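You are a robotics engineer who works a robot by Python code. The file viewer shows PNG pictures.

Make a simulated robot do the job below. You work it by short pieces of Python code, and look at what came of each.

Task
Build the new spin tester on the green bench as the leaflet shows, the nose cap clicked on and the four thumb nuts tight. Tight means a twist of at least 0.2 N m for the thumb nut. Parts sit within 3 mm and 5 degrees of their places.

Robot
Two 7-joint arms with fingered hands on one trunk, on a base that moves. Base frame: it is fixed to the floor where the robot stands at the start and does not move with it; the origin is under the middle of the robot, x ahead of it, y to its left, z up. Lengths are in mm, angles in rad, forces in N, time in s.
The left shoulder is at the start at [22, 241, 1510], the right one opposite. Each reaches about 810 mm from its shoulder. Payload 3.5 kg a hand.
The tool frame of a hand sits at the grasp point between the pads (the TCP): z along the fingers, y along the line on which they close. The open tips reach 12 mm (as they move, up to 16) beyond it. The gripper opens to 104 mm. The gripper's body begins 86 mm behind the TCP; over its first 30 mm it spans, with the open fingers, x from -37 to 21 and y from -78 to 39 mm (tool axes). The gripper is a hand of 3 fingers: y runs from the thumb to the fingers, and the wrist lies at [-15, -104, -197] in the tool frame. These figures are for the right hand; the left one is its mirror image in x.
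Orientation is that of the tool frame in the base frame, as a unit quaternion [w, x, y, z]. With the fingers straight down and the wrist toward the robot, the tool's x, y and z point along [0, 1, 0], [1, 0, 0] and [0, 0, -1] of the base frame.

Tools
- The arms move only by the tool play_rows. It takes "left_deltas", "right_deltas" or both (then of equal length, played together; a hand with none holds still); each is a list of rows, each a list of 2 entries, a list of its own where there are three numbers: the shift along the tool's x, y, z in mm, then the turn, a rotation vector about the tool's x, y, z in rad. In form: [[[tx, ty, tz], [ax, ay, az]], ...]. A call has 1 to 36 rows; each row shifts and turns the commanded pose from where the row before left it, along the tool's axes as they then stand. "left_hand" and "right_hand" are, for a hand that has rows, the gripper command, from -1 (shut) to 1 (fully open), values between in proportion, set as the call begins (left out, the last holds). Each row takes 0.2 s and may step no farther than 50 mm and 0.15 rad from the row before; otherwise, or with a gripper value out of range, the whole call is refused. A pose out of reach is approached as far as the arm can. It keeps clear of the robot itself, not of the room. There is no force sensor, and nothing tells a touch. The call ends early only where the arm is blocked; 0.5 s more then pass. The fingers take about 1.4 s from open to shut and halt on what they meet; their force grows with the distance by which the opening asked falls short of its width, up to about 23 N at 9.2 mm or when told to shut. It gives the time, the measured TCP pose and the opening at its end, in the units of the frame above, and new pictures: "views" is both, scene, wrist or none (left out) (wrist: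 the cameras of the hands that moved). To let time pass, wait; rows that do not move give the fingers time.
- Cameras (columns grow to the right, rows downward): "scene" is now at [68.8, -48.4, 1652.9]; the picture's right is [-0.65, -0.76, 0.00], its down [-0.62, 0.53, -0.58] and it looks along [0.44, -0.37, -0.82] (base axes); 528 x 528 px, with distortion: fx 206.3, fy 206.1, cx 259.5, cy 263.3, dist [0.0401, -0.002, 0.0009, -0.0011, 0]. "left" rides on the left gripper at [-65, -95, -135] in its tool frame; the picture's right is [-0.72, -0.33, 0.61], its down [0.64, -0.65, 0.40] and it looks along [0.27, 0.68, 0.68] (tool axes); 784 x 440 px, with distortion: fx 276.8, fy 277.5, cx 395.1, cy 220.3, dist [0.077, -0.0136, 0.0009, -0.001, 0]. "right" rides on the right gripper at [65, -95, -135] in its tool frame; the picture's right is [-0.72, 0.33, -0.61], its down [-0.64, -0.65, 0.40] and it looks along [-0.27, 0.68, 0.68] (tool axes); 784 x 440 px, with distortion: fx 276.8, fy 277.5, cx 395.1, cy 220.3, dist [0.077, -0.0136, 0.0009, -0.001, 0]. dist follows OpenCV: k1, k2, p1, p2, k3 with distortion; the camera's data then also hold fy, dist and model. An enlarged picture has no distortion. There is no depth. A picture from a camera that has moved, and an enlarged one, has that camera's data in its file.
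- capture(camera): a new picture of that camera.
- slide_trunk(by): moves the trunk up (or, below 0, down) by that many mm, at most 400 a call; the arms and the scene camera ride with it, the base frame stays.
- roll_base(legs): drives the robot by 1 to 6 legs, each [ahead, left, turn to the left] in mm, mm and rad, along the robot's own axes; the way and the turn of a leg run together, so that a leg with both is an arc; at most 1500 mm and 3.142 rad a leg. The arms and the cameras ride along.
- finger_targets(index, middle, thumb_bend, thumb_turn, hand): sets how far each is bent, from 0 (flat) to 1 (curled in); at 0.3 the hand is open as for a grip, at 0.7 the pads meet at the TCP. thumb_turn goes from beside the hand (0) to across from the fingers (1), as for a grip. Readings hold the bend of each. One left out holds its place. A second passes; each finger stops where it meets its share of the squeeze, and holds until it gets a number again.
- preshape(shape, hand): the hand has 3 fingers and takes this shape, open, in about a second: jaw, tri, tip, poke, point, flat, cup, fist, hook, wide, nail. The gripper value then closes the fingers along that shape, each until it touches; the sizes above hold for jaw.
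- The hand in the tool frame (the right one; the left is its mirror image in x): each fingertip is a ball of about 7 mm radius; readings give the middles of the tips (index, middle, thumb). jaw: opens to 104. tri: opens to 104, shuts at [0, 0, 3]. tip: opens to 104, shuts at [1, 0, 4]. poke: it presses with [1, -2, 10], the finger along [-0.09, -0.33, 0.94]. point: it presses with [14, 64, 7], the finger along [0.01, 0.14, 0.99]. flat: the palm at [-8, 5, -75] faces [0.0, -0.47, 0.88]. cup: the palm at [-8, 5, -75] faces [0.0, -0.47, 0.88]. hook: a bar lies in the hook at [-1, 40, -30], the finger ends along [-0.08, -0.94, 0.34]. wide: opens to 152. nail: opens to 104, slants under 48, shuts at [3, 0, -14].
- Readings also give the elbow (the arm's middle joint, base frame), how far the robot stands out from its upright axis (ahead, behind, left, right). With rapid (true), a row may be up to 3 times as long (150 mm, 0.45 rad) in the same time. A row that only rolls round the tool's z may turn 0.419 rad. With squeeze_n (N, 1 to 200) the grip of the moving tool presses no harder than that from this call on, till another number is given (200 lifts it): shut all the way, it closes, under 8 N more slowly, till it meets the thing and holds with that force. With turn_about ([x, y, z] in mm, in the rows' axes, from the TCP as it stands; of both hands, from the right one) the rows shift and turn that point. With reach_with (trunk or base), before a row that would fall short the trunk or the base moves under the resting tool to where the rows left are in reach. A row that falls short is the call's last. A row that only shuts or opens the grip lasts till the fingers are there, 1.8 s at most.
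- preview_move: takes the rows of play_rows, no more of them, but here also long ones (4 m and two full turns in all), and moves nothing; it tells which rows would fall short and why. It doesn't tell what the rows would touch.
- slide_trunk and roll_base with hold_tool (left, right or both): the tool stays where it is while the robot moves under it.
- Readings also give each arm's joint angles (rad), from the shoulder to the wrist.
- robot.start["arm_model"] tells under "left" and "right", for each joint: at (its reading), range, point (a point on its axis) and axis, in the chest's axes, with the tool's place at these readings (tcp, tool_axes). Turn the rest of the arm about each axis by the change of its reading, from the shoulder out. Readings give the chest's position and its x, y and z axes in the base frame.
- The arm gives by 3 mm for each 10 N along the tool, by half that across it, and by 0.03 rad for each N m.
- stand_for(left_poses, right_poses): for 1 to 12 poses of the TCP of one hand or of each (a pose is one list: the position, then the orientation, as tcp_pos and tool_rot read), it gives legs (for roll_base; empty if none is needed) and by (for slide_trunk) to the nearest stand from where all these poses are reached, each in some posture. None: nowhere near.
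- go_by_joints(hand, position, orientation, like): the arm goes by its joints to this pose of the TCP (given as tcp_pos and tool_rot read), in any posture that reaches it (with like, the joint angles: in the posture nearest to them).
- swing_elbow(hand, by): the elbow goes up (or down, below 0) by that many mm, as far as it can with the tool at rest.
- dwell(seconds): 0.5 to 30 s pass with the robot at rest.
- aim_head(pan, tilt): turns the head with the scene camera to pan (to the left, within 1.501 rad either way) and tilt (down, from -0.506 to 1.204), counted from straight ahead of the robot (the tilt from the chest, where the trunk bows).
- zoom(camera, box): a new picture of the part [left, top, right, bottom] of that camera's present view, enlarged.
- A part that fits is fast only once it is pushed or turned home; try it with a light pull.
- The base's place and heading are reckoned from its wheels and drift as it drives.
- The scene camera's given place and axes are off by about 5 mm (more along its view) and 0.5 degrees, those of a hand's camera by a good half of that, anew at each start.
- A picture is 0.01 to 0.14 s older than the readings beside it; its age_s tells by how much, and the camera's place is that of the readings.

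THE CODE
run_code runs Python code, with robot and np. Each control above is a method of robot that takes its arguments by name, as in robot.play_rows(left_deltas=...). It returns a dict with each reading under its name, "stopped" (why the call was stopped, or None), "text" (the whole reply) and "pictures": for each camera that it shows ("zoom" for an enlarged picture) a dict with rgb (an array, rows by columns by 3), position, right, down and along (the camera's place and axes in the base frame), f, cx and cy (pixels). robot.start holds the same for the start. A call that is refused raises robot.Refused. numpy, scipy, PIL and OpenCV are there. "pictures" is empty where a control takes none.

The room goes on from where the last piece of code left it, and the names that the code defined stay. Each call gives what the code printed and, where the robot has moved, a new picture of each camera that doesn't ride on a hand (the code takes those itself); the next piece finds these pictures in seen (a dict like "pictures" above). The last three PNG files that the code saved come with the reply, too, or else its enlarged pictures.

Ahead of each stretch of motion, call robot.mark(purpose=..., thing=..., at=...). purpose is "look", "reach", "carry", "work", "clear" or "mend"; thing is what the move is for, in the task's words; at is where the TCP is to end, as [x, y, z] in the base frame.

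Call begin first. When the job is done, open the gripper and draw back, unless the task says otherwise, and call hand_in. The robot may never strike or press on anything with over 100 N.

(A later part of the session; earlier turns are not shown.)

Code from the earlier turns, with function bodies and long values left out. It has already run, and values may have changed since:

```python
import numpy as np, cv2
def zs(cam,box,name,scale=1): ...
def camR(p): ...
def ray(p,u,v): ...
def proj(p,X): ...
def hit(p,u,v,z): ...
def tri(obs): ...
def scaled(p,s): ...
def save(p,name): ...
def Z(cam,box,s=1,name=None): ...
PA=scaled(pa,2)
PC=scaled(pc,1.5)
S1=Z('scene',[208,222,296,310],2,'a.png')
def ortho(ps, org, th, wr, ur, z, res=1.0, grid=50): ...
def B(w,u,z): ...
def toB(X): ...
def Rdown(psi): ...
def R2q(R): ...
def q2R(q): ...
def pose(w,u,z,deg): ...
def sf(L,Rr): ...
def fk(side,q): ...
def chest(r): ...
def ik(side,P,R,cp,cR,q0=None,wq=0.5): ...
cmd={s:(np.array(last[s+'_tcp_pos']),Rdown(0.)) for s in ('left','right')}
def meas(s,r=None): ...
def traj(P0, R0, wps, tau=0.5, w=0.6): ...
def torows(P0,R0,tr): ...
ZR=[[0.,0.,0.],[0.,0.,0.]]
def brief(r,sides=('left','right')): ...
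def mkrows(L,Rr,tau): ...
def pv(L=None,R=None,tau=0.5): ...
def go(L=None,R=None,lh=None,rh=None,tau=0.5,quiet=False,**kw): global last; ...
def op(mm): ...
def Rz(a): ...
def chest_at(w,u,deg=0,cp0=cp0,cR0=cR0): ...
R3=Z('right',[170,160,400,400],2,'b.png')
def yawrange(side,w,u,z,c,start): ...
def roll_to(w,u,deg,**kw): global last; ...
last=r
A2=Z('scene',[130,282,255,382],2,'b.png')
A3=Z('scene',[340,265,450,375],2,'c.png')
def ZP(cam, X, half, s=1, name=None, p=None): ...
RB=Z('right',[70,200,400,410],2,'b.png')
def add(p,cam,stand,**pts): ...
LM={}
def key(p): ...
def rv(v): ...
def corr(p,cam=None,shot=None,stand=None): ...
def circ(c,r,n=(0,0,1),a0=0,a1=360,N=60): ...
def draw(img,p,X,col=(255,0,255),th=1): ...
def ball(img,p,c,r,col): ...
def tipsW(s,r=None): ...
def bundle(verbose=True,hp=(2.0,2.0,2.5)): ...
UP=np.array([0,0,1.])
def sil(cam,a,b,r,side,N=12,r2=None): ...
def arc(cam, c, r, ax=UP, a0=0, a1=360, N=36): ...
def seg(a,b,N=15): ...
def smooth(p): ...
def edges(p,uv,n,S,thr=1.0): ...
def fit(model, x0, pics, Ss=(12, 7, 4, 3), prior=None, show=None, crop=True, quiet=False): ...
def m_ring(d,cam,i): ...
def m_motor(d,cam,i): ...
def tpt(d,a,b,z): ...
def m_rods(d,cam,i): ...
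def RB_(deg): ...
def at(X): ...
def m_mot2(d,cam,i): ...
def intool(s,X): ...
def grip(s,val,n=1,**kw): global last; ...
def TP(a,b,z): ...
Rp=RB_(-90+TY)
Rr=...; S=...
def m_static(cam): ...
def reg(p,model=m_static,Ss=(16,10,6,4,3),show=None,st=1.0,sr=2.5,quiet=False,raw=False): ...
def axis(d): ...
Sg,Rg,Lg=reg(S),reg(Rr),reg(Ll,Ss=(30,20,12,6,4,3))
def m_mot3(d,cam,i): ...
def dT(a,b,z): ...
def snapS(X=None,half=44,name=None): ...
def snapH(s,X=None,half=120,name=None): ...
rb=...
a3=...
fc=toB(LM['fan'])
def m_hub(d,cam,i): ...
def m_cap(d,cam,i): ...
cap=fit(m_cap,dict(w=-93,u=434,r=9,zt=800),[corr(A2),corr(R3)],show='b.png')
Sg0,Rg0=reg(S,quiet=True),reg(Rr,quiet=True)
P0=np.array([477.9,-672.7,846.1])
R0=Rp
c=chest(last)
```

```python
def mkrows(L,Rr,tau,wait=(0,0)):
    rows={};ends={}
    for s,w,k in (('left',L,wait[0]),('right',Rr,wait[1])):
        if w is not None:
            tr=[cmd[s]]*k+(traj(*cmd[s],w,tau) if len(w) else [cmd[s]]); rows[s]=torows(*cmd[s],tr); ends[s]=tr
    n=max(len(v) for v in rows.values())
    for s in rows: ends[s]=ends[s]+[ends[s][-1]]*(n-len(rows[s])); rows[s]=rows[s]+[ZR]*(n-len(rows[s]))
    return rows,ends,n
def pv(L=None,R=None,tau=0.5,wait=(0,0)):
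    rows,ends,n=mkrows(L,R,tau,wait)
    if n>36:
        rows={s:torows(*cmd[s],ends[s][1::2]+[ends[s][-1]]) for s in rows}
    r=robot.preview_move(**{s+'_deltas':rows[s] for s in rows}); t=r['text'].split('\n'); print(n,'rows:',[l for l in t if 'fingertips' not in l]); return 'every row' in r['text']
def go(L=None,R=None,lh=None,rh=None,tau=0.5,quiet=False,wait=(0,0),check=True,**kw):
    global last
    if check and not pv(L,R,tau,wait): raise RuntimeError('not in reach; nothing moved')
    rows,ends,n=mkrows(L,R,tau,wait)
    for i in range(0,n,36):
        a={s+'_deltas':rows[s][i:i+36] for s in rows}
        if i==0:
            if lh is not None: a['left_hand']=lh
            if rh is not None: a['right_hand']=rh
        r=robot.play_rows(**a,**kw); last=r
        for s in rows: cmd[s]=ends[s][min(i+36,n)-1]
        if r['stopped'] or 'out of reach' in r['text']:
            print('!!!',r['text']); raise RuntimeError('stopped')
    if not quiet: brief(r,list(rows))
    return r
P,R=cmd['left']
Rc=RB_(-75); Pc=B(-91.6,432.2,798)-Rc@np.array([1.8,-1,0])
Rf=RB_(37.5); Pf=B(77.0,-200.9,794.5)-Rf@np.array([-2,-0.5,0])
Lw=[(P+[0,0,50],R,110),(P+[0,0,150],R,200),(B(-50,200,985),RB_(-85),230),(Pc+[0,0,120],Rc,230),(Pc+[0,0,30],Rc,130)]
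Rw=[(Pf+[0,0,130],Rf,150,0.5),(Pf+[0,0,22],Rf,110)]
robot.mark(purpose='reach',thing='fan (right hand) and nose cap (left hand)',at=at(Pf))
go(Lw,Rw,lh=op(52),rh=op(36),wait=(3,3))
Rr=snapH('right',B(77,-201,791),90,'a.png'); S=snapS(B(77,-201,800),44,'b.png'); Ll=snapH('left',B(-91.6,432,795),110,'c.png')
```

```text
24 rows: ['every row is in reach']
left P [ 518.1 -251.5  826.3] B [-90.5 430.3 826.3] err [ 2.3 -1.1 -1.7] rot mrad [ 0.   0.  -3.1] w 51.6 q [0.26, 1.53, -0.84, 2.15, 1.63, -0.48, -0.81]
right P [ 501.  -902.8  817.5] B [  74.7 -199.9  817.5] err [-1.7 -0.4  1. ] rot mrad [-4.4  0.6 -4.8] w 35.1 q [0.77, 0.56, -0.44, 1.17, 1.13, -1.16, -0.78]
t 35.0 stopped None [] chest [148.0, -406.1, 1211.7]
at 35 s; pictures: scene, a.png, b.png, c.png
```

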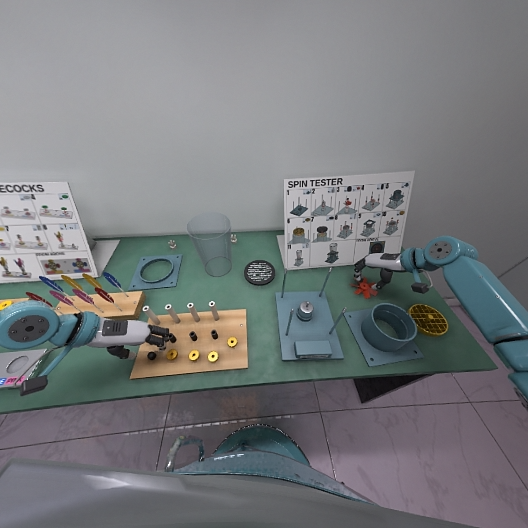

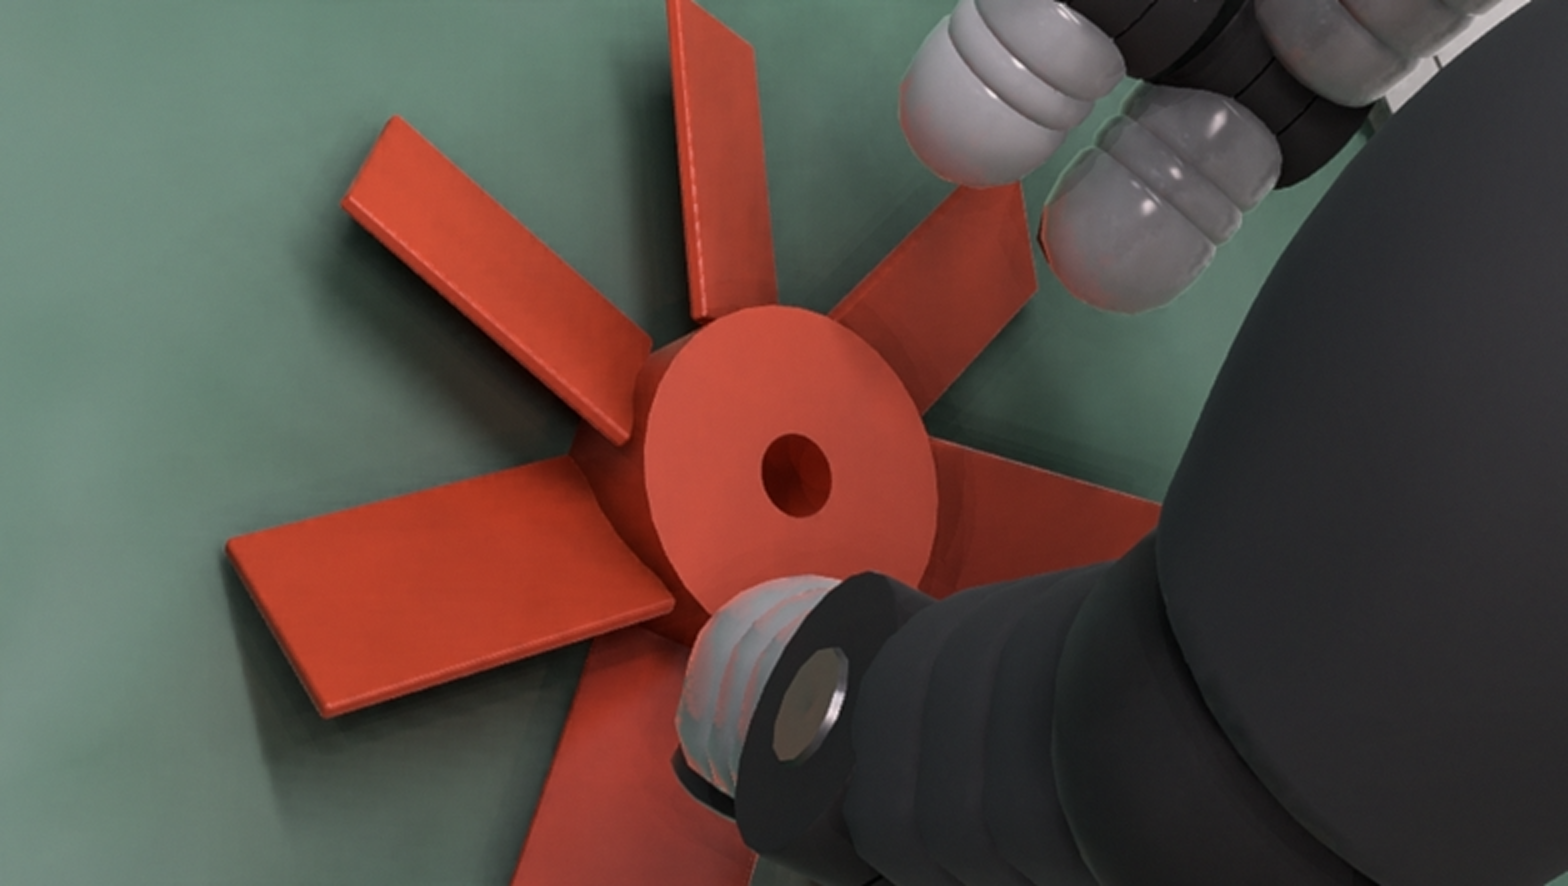

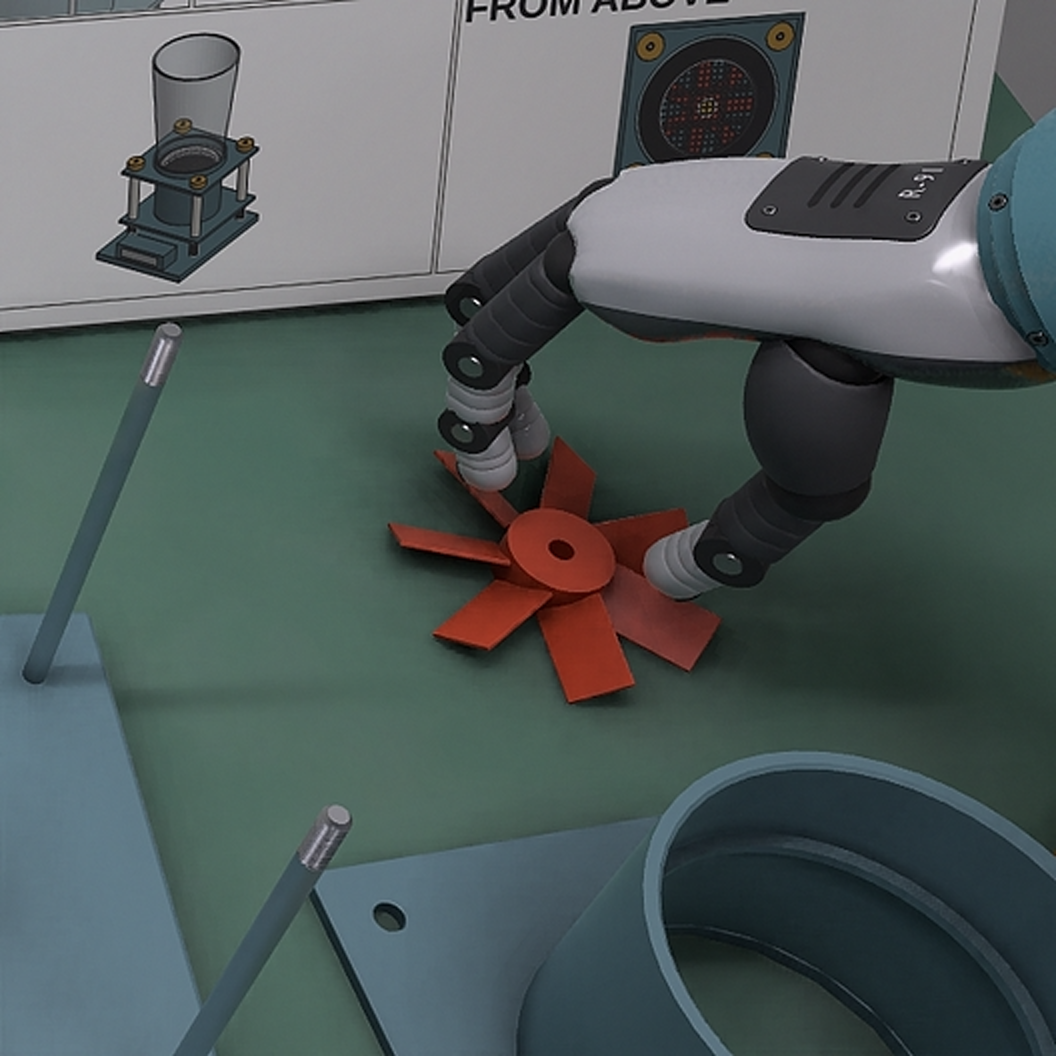

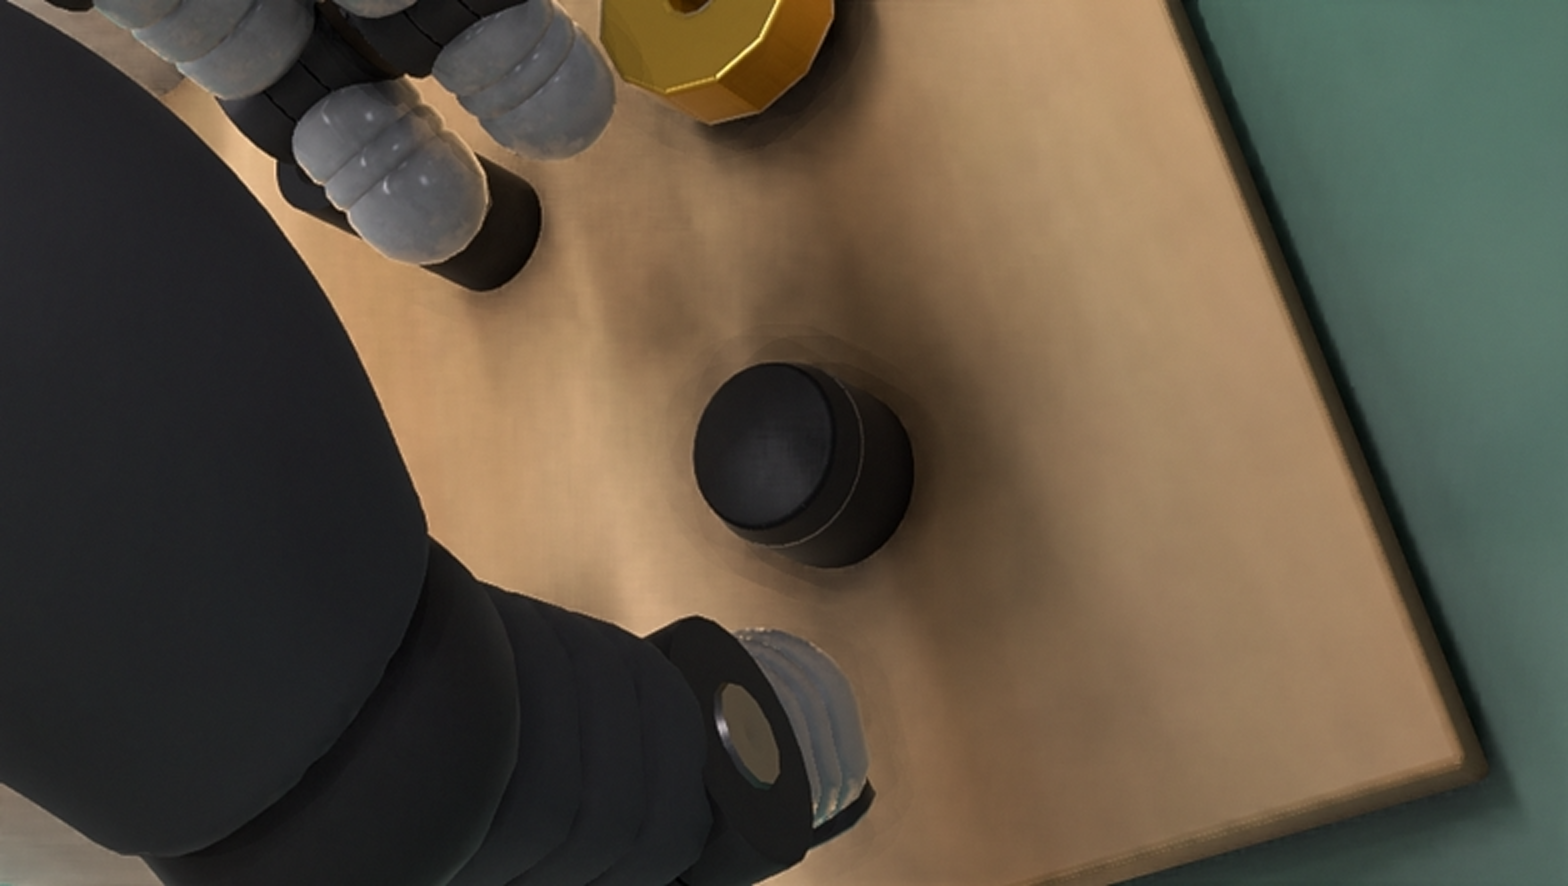

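```python
def tiparc(cam,c,r,dirn,span=75,N=16):
    v=c-cam; D=np.linalg.norm(v); v/=D; e1=dirn-v*(dirn@v); e1/=np.linalg.norm(e1); e2=np.cross(v,e1)
    a=np.radians(np.linspace(-span,span,N)); return c-v*r*r/D+r*np.sqrt(1-(r/D)**2)*(np.outer(np.cos(a),e1)+np.outer(np.sin(a),e2))
Sc,Rc_=corr(S),corr(Rr)
hub=fit(m_hub,dict(w=77.1,u=-200.8,z=791.4,r=14,ri=3.05),[Sc,Rc_],Ss=(20,12,7,4,3),prior=dict(r=.1,ri=.2),show='a.png')
print('hub in tool',intool('right',B(hub['w'],hub['u'],hub['z'])), last['right_fingertips'])
P,R=meas('right')
for nm,ob,dn in (('index',[(Sc,485,463),(Rc_,980,108)],[0,-.55,.83]),('middle',[(Sc,522,432),(Rc_,1123,232)],[0,-.55,.83]),('thumb',[(Sc,675,568),(Rc_,775,690)],[0,.8,.6])):
    X=intool('right',tri(ob)[0])
    d=fit(lambda d,cam,i:[tiparc(cam,P+R@np.array([d['x'],d['y'],d['z']]),d['r'],R@np.array(dn))],dict(x=X[0],y=X[1],z=X[2],r=7.5),[Sc,Rc_],prior=dict(r=0.3),show='b.png' if nm=='index' else 'c.png')
```

```text
{'w': (76.73, 0.09), 'u': (-201.77, 0.02), 'z': (790.4, 0.13), 'r': (14.08, 0.02), 'ri': (3.34, 0.02)} inl 75 / 112
hub in tool [-2.6  0.5 27.1] [[5.4, 25.3, 3.9], [-10.6, 24.9, 3.9], [0.2, -25.6, 2.6]]
{'x': (5.11, 0.08), 'y': (26.44, 0.15), 'z': (7.29, 0.18), 'r': (6.94, 0.08)} inl 25 / 32
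{'x': (-11.75, 0.1), 'y': (26.76, 0.16), 'z': (7.84, 0.2), 'r': (7.13, 0.09)} inl 24 / 32
{'x': (-1.18, 0.12), 'y': (-24.81, 0.12), 'z': (6.29, 0.19), 'r': (8.06, 0.09)} inl 19 / 32
at 35 s; pictures: a.png, b.png, c.png
```

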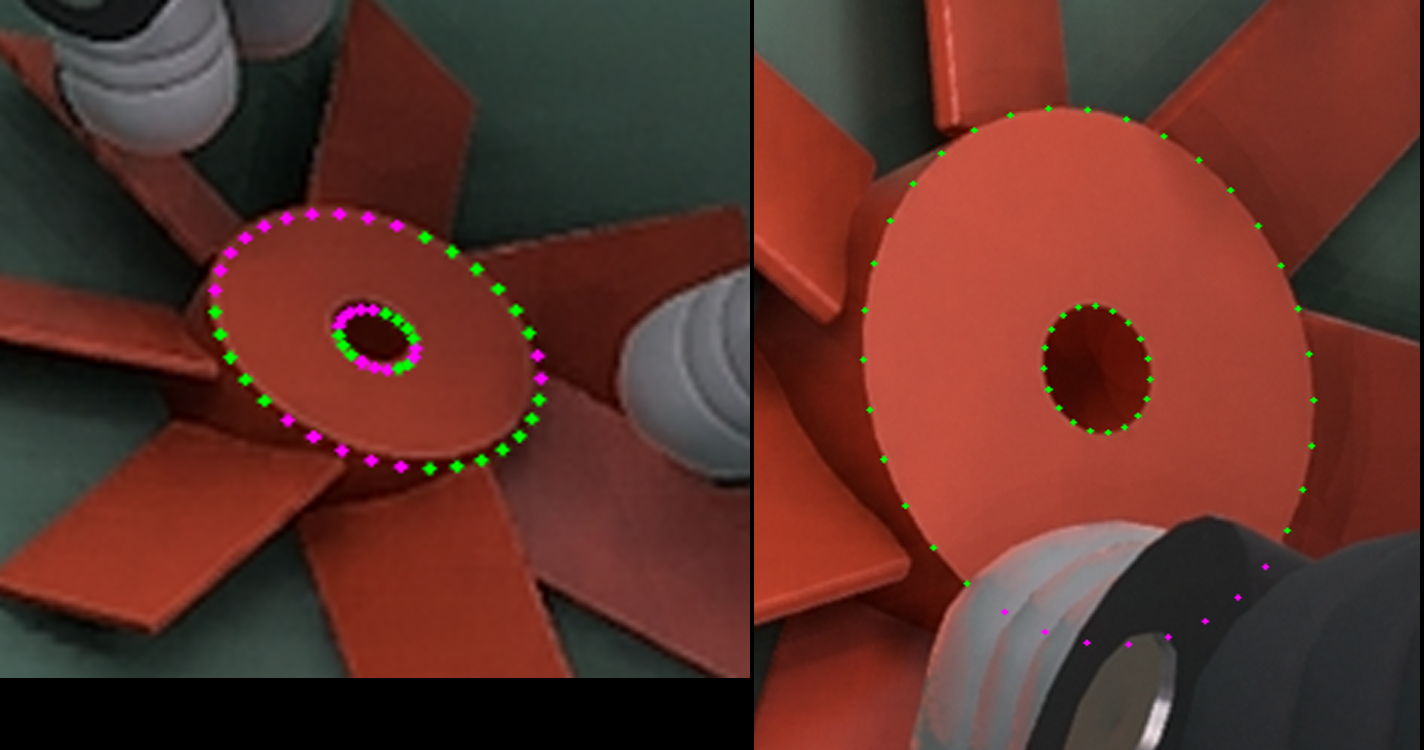

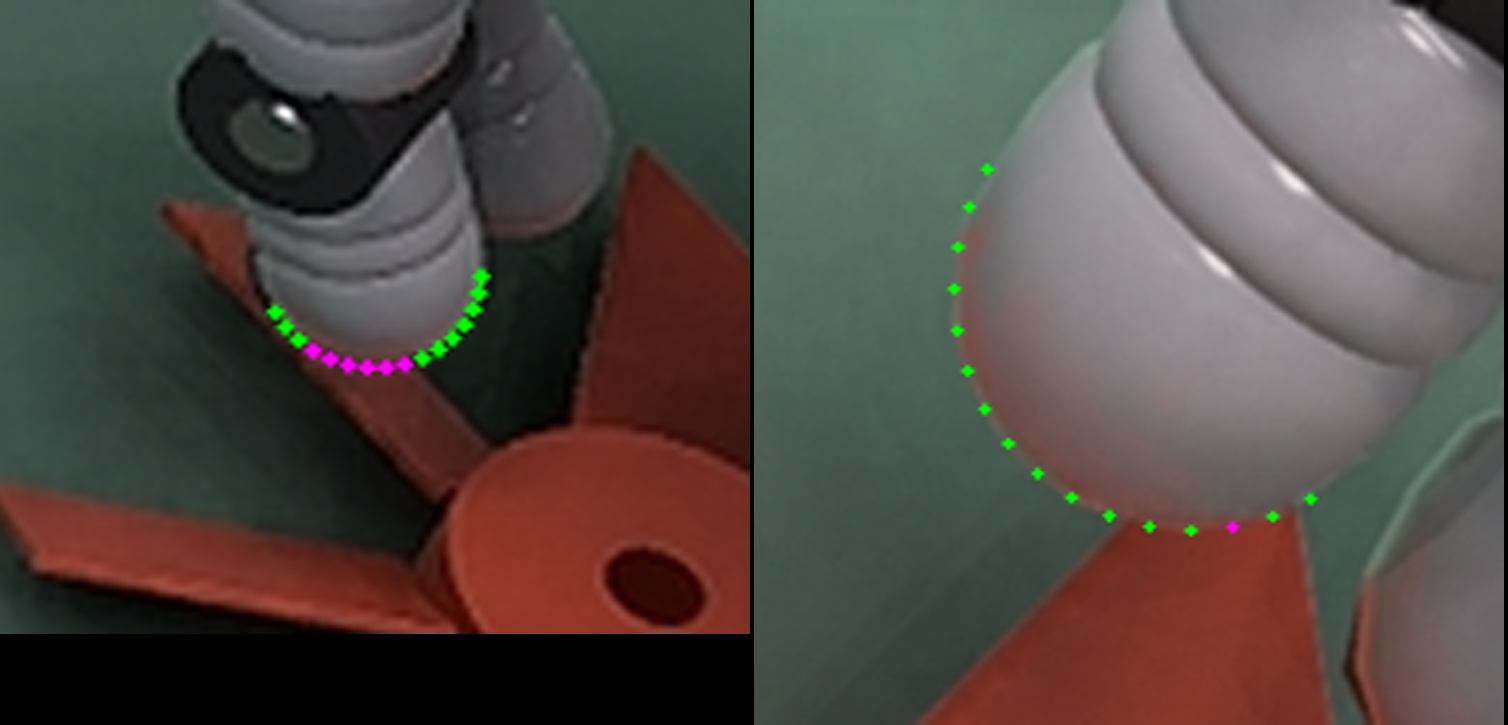

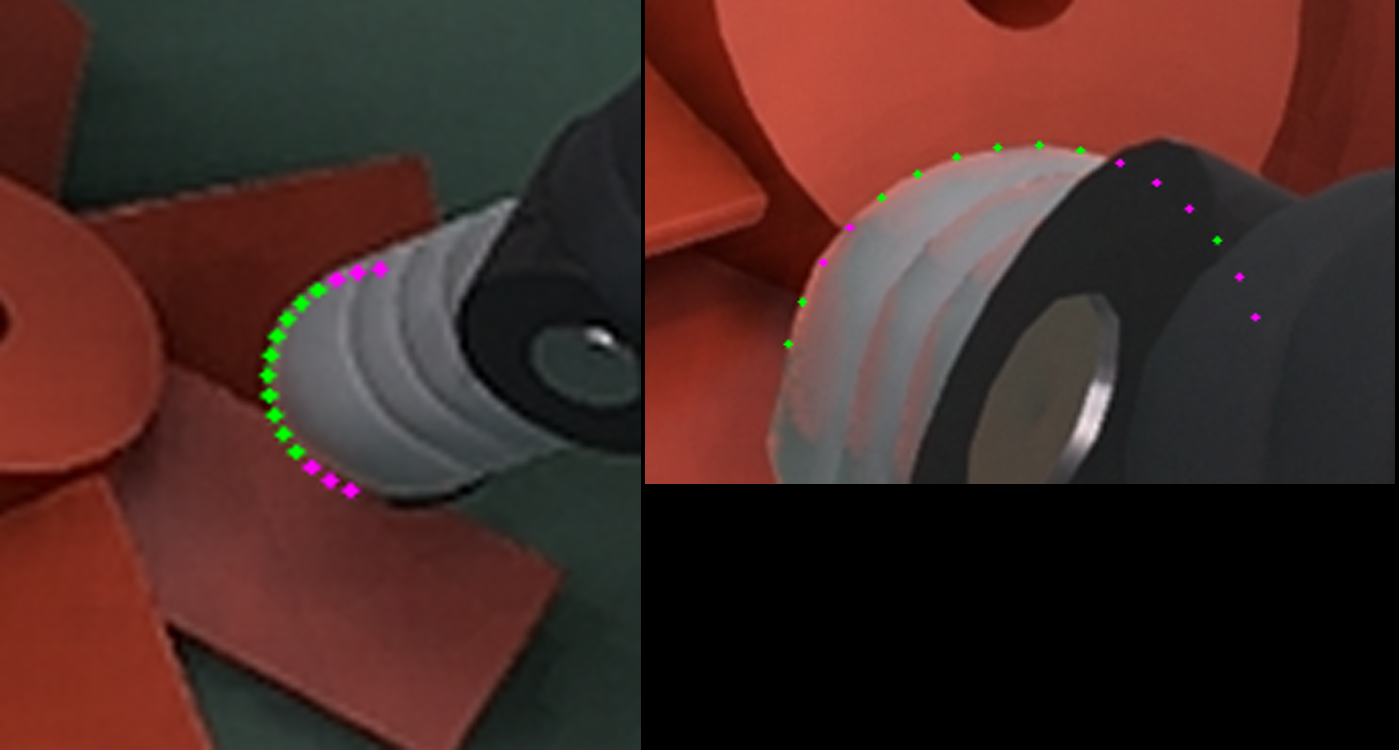

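```python
S2_=snapS(B(-91.6,432,800),44,'a.png')
def m_board(cam):
    out=[]
    for k in ('b1','b2','b3','b4'): out+=[arc(cam,LM[k],7.0,UP,0,340,18)]
    for k in ('w1','w2','w3','w4'): out+=[arc(cam,LM[k],7.0,UP,0,340,18)]
    for k in ('n1','n2','n3','n4'): out+=[arc(cam,LM[k],3.3,UP,0,330,12)]
    return out
Sb=reg(S2_,m_board,show='b.png')
def m_cap2(d,cam,i):
    ax=axis(d); P=lambda h:B(d['w'],d['u'],d['z'])+ax*h
    return [sil(cam,P(0.5),P(9),d['r'],s,8) for s in (-1,1)]+[arc(cam,P(0),d['r'],ax,-80,80,16),arc(cam,P(d['h']),d['r2'],ax,110,250,16),arc(cam,P(d['h1']),d['r'],ax,-80,80,16)]
cap=fit(m_cap2,dict(w=-91.8,u=432.2,z=784.6,r=8.8,r2=7.8,h=14.5,h1=10),[Sb,corr(Ll)],Ss=(20,12,7,4,3),prior=dict(r=.5,r2=.5),show='c.png')
print('cap in tool',intool('left',B(cap['w'],cap['u'],cap['z'])), last['left_fingertips'])
```

```text
{'x': (0.17, 0.7), 'y': (-0.31, 0.72), 'z': (0.18, 0.52), 'a': (0.84, 1.14), 'b': (0.38, 1.24), 'c': (-1.18, 0.84)} inl 70 / 192
{'w': (-92.85, 0.04), 'u': (431.71, 0.03), 'z': (785.59, 0.1), 'r': (8.81, 0.03), 'r2': (8.01, 0.11), 'h': (13.34, 0.2), 'h1': (10.4, 0.09)} inl 92 / 128
cap in tool [-1.9 -1.9 40.7] [[-5.8, 32.9, 4.1], [11.0, 33.5, 3.3], [0.0, -34.0, 2.6]]
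at 35 s; pictures: a.png, b.png, c.png
```

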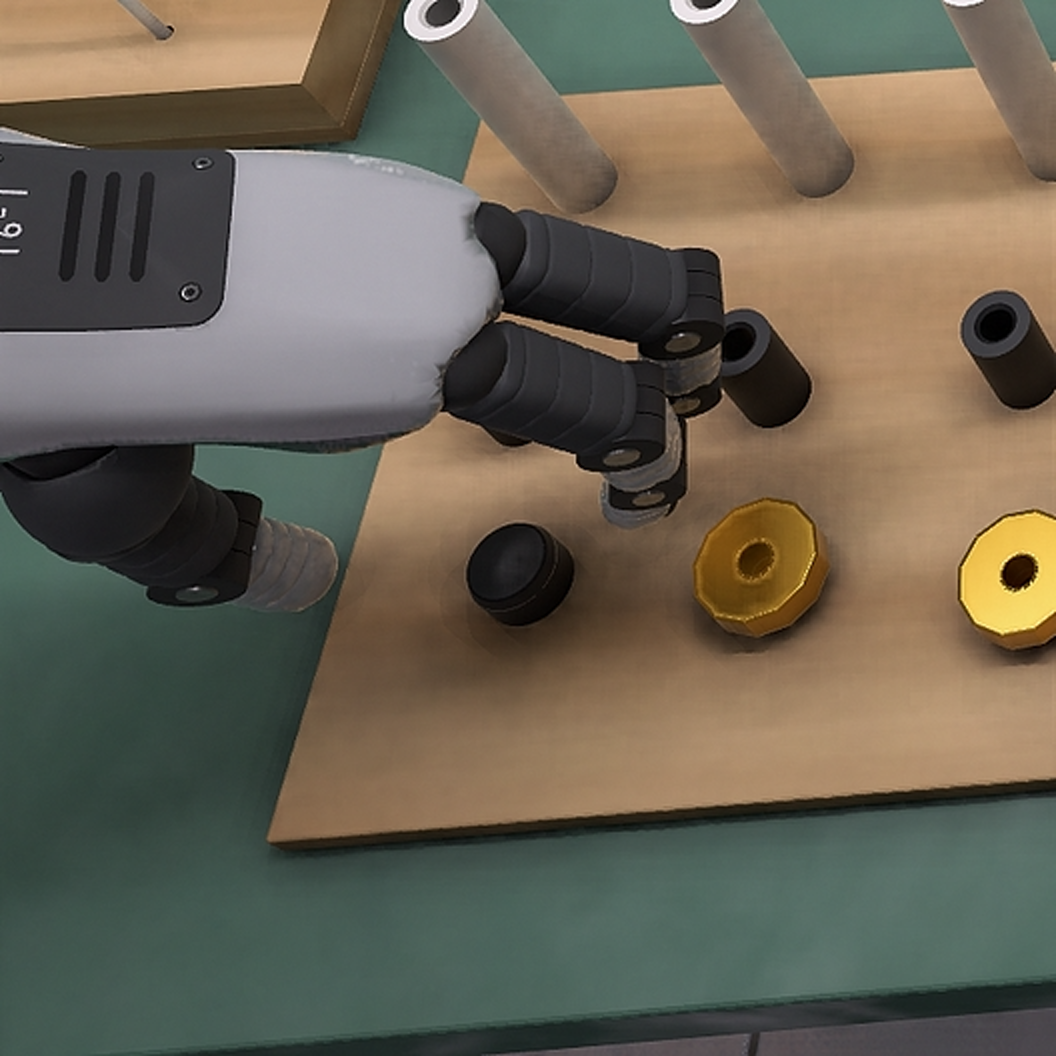

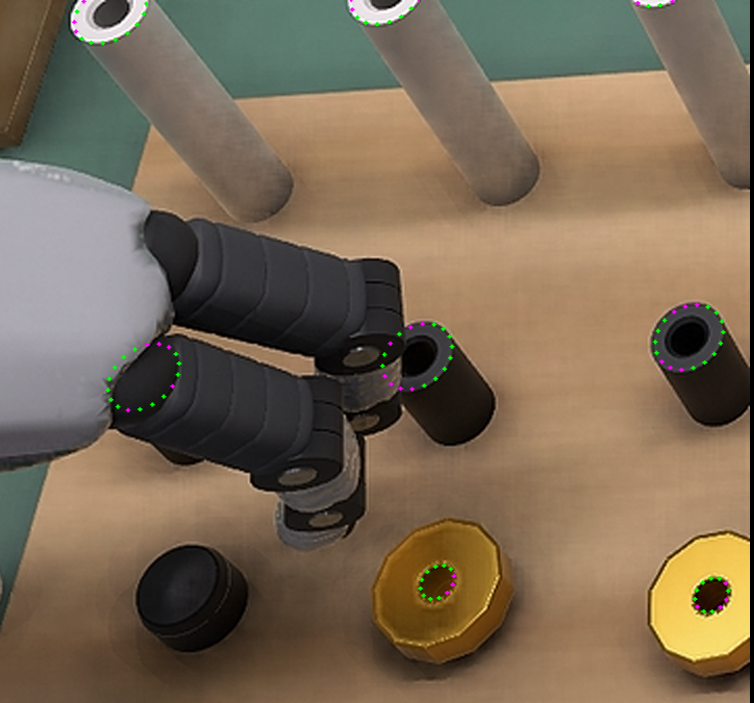

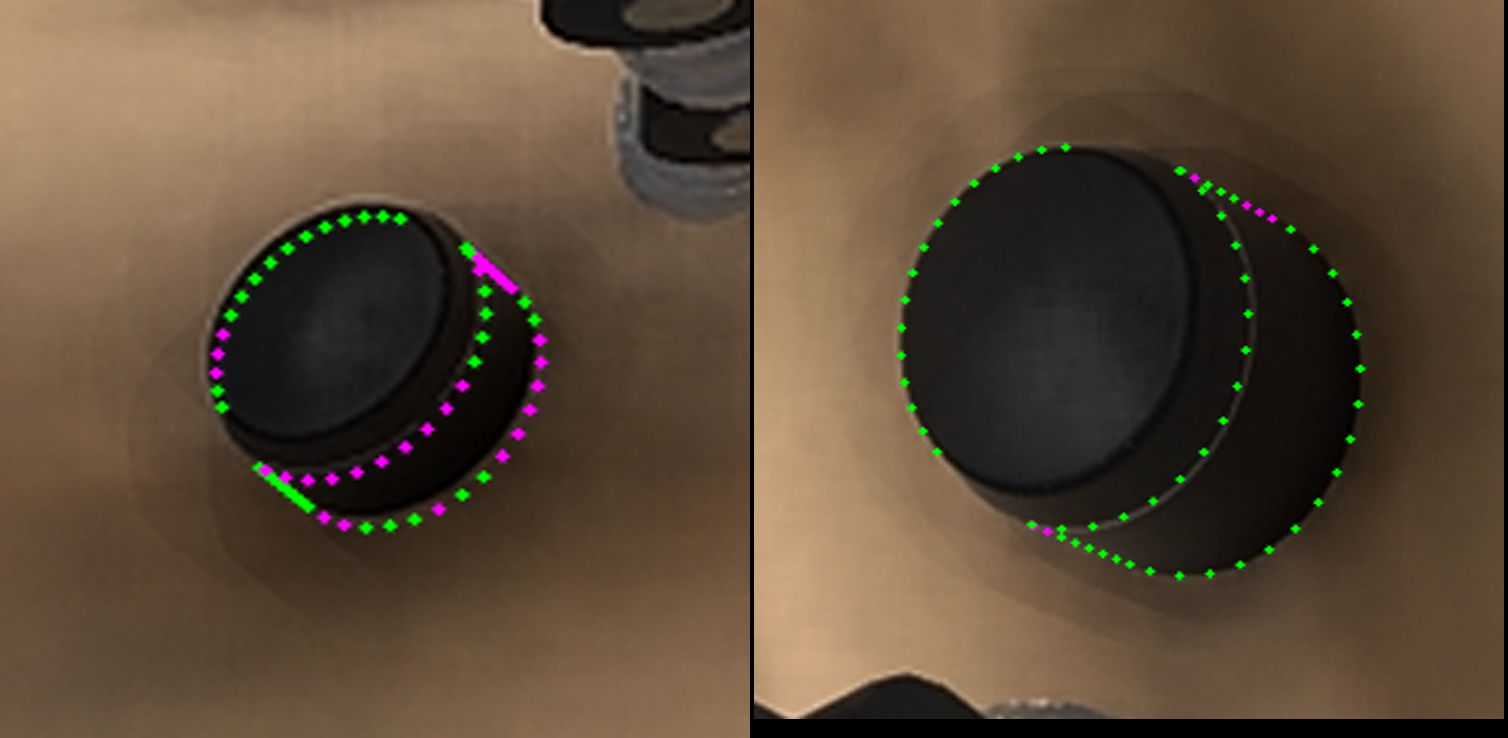

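```python
Lc=corr(Ll); P,R=meas('left')
for nm,t,dn in zip(('index','middle','thumb'),last['left_fingertips'],([0,-.55,.83],[0,-.55,.83],[0,.6,.8])):
    d=fit(lambda d,cam,i:[tiparc(cam,P+R@np.array([d['x'],d['y'],d['z']]),d['r'],R@np.array(dn),60)],dict(x=t[0],y=t[1],z=t[2]+1.5,r=7.0 if nm!='thumb' else 8),[Sb,Lc] if nm!='middle' else [Lc],Ss=(22,14,8,4,3),prior=dict(r=0.1,x=1 if nm=='middle' else 5),show={'index':'a.png','middle':'b.png','thumb':'c.png'}[nm])
```

```text
{'x': (-5.99, 0.07), 'y': (32.47, 0.12), 'z': (7.13, 0.1), 'r': (6.94, 0.09)} inl 23 / 32
{'x': (11.26, 0.9), 'y': (32.22, 1.47), 'z': (6.44, 1.71), 'r': (6.97, 0.09)} inl 15 / 16
{'x': (-0.04, 0.07), 'y': (-35.04, 0.09), 'z': (4.02, 0.15), 'r': (8.0, 0.08)} inl 22 / 32
at 35 s; pictures: a.png, b.png, c.png
```

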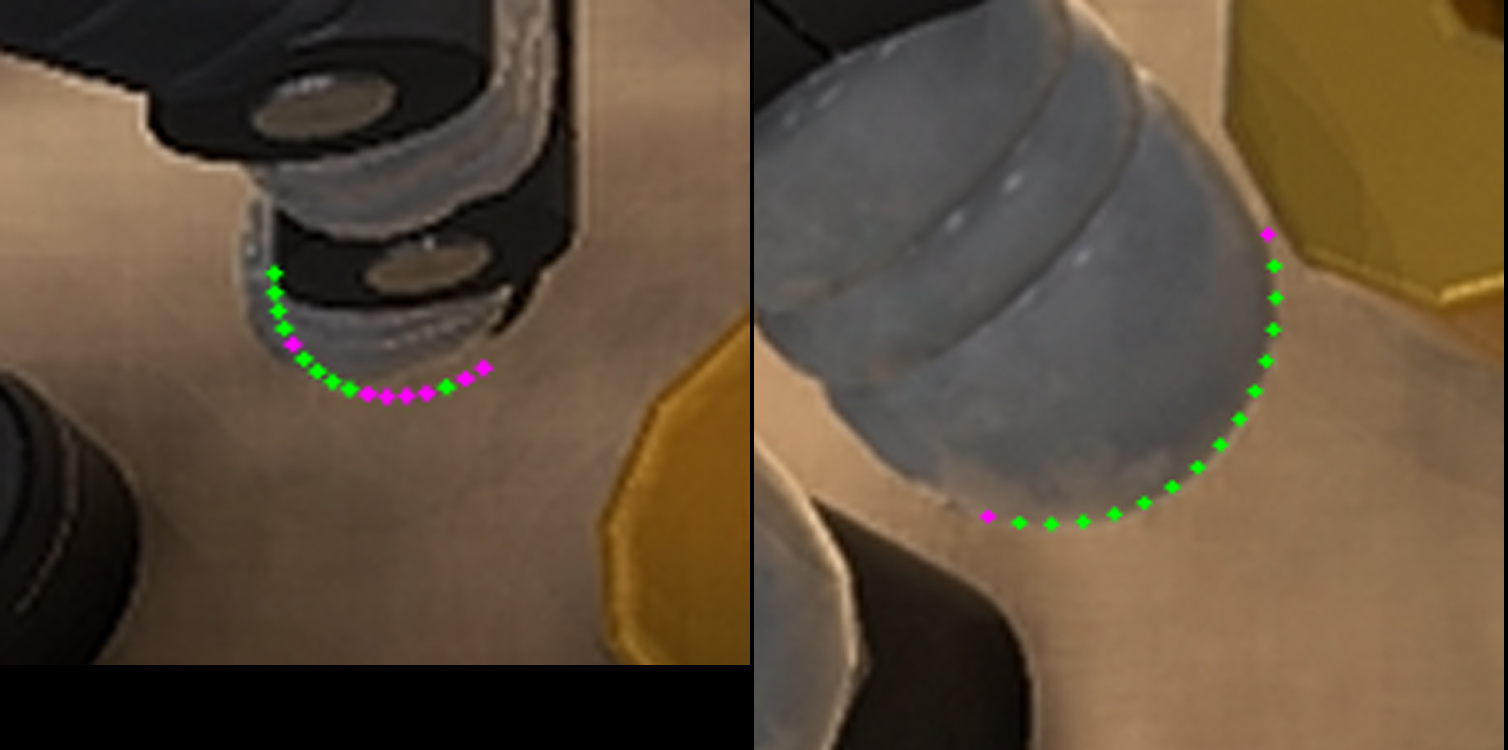

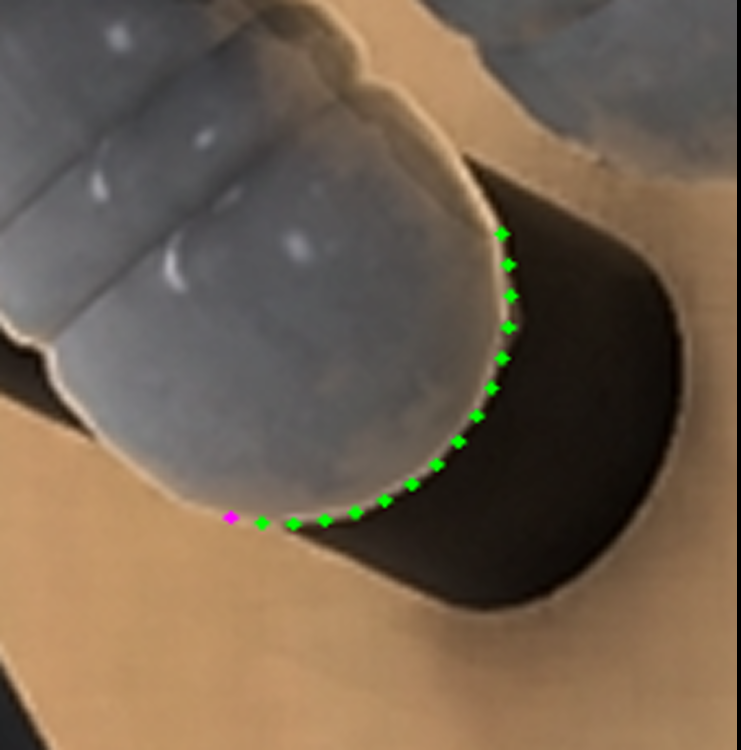

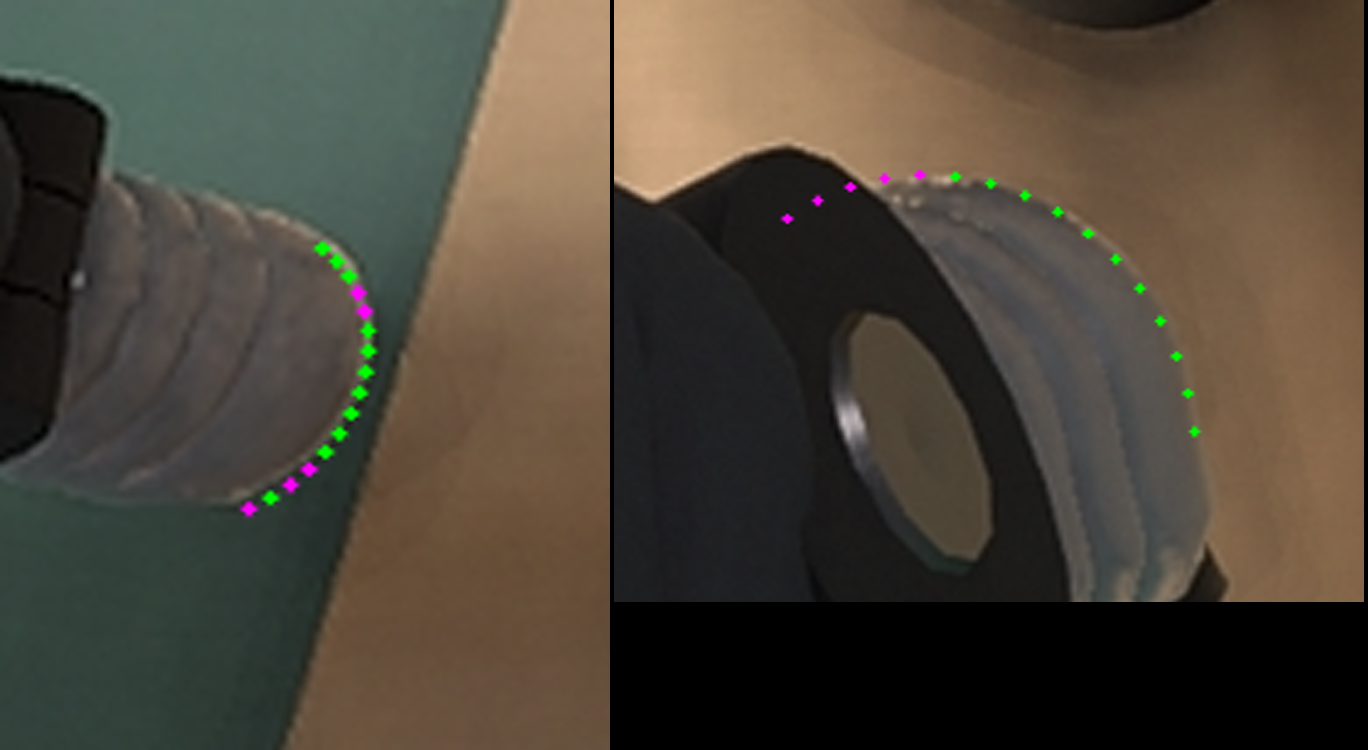

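```python
PL,RL=cmd['left']; PR,RR=cmd['right']
go([(PL+RL@np.array([-3.2,-0.3,8]),RL,25),(PL+RL@np.array([-3.2,-0.3,28]),RL,35)],[(PR+RR@np.array([0,0,21]),RR,28)],lh=op(30),tau=0.3)
Rr=snapH('right',None,90,'a.png'); S=snapS(B(77,-201,800),44,'b.png'); Ll=snapH('left',None,90,'c.png')
print(last['right_fingertips'],last['left_fingertips'])
```

```text
7 rows: ['every row is in reach']
left P [ 513.6 -250.   799.6] B [-95.3 430.5 799.6] err [ 1.  -0.  -0.4] rot mrad [-0.  -2.  -3.1] w 30.2 q [0.24, 1.46, -0.87, 2.1, 1.58, -0.46, -0.82]
right P [ 502.8 -901.8  797.9] B [  76.2 -198.4  797.9] err [0.1 0.6 2.4] rot mrad [-4.4  0.6 -4.8] w 36.0 q [0.76, 0.54, -0.44, 1.11, 1.14, -1.11, -0.83]
t 36.9 stopped None [] chest [147.5, -405.8, 1211.8]
[[5.4, 25.3, 3.9], [-11.3, 23.9, 4.2], [0.2, -25.6, 2.6]] [[-6.3, 22.4, 4.4], [10.9, 22.4, 4.2], [0.3, -23.4, 2.8]]
at 37 s; pictures: scene, a.png, b.png, c.png
```

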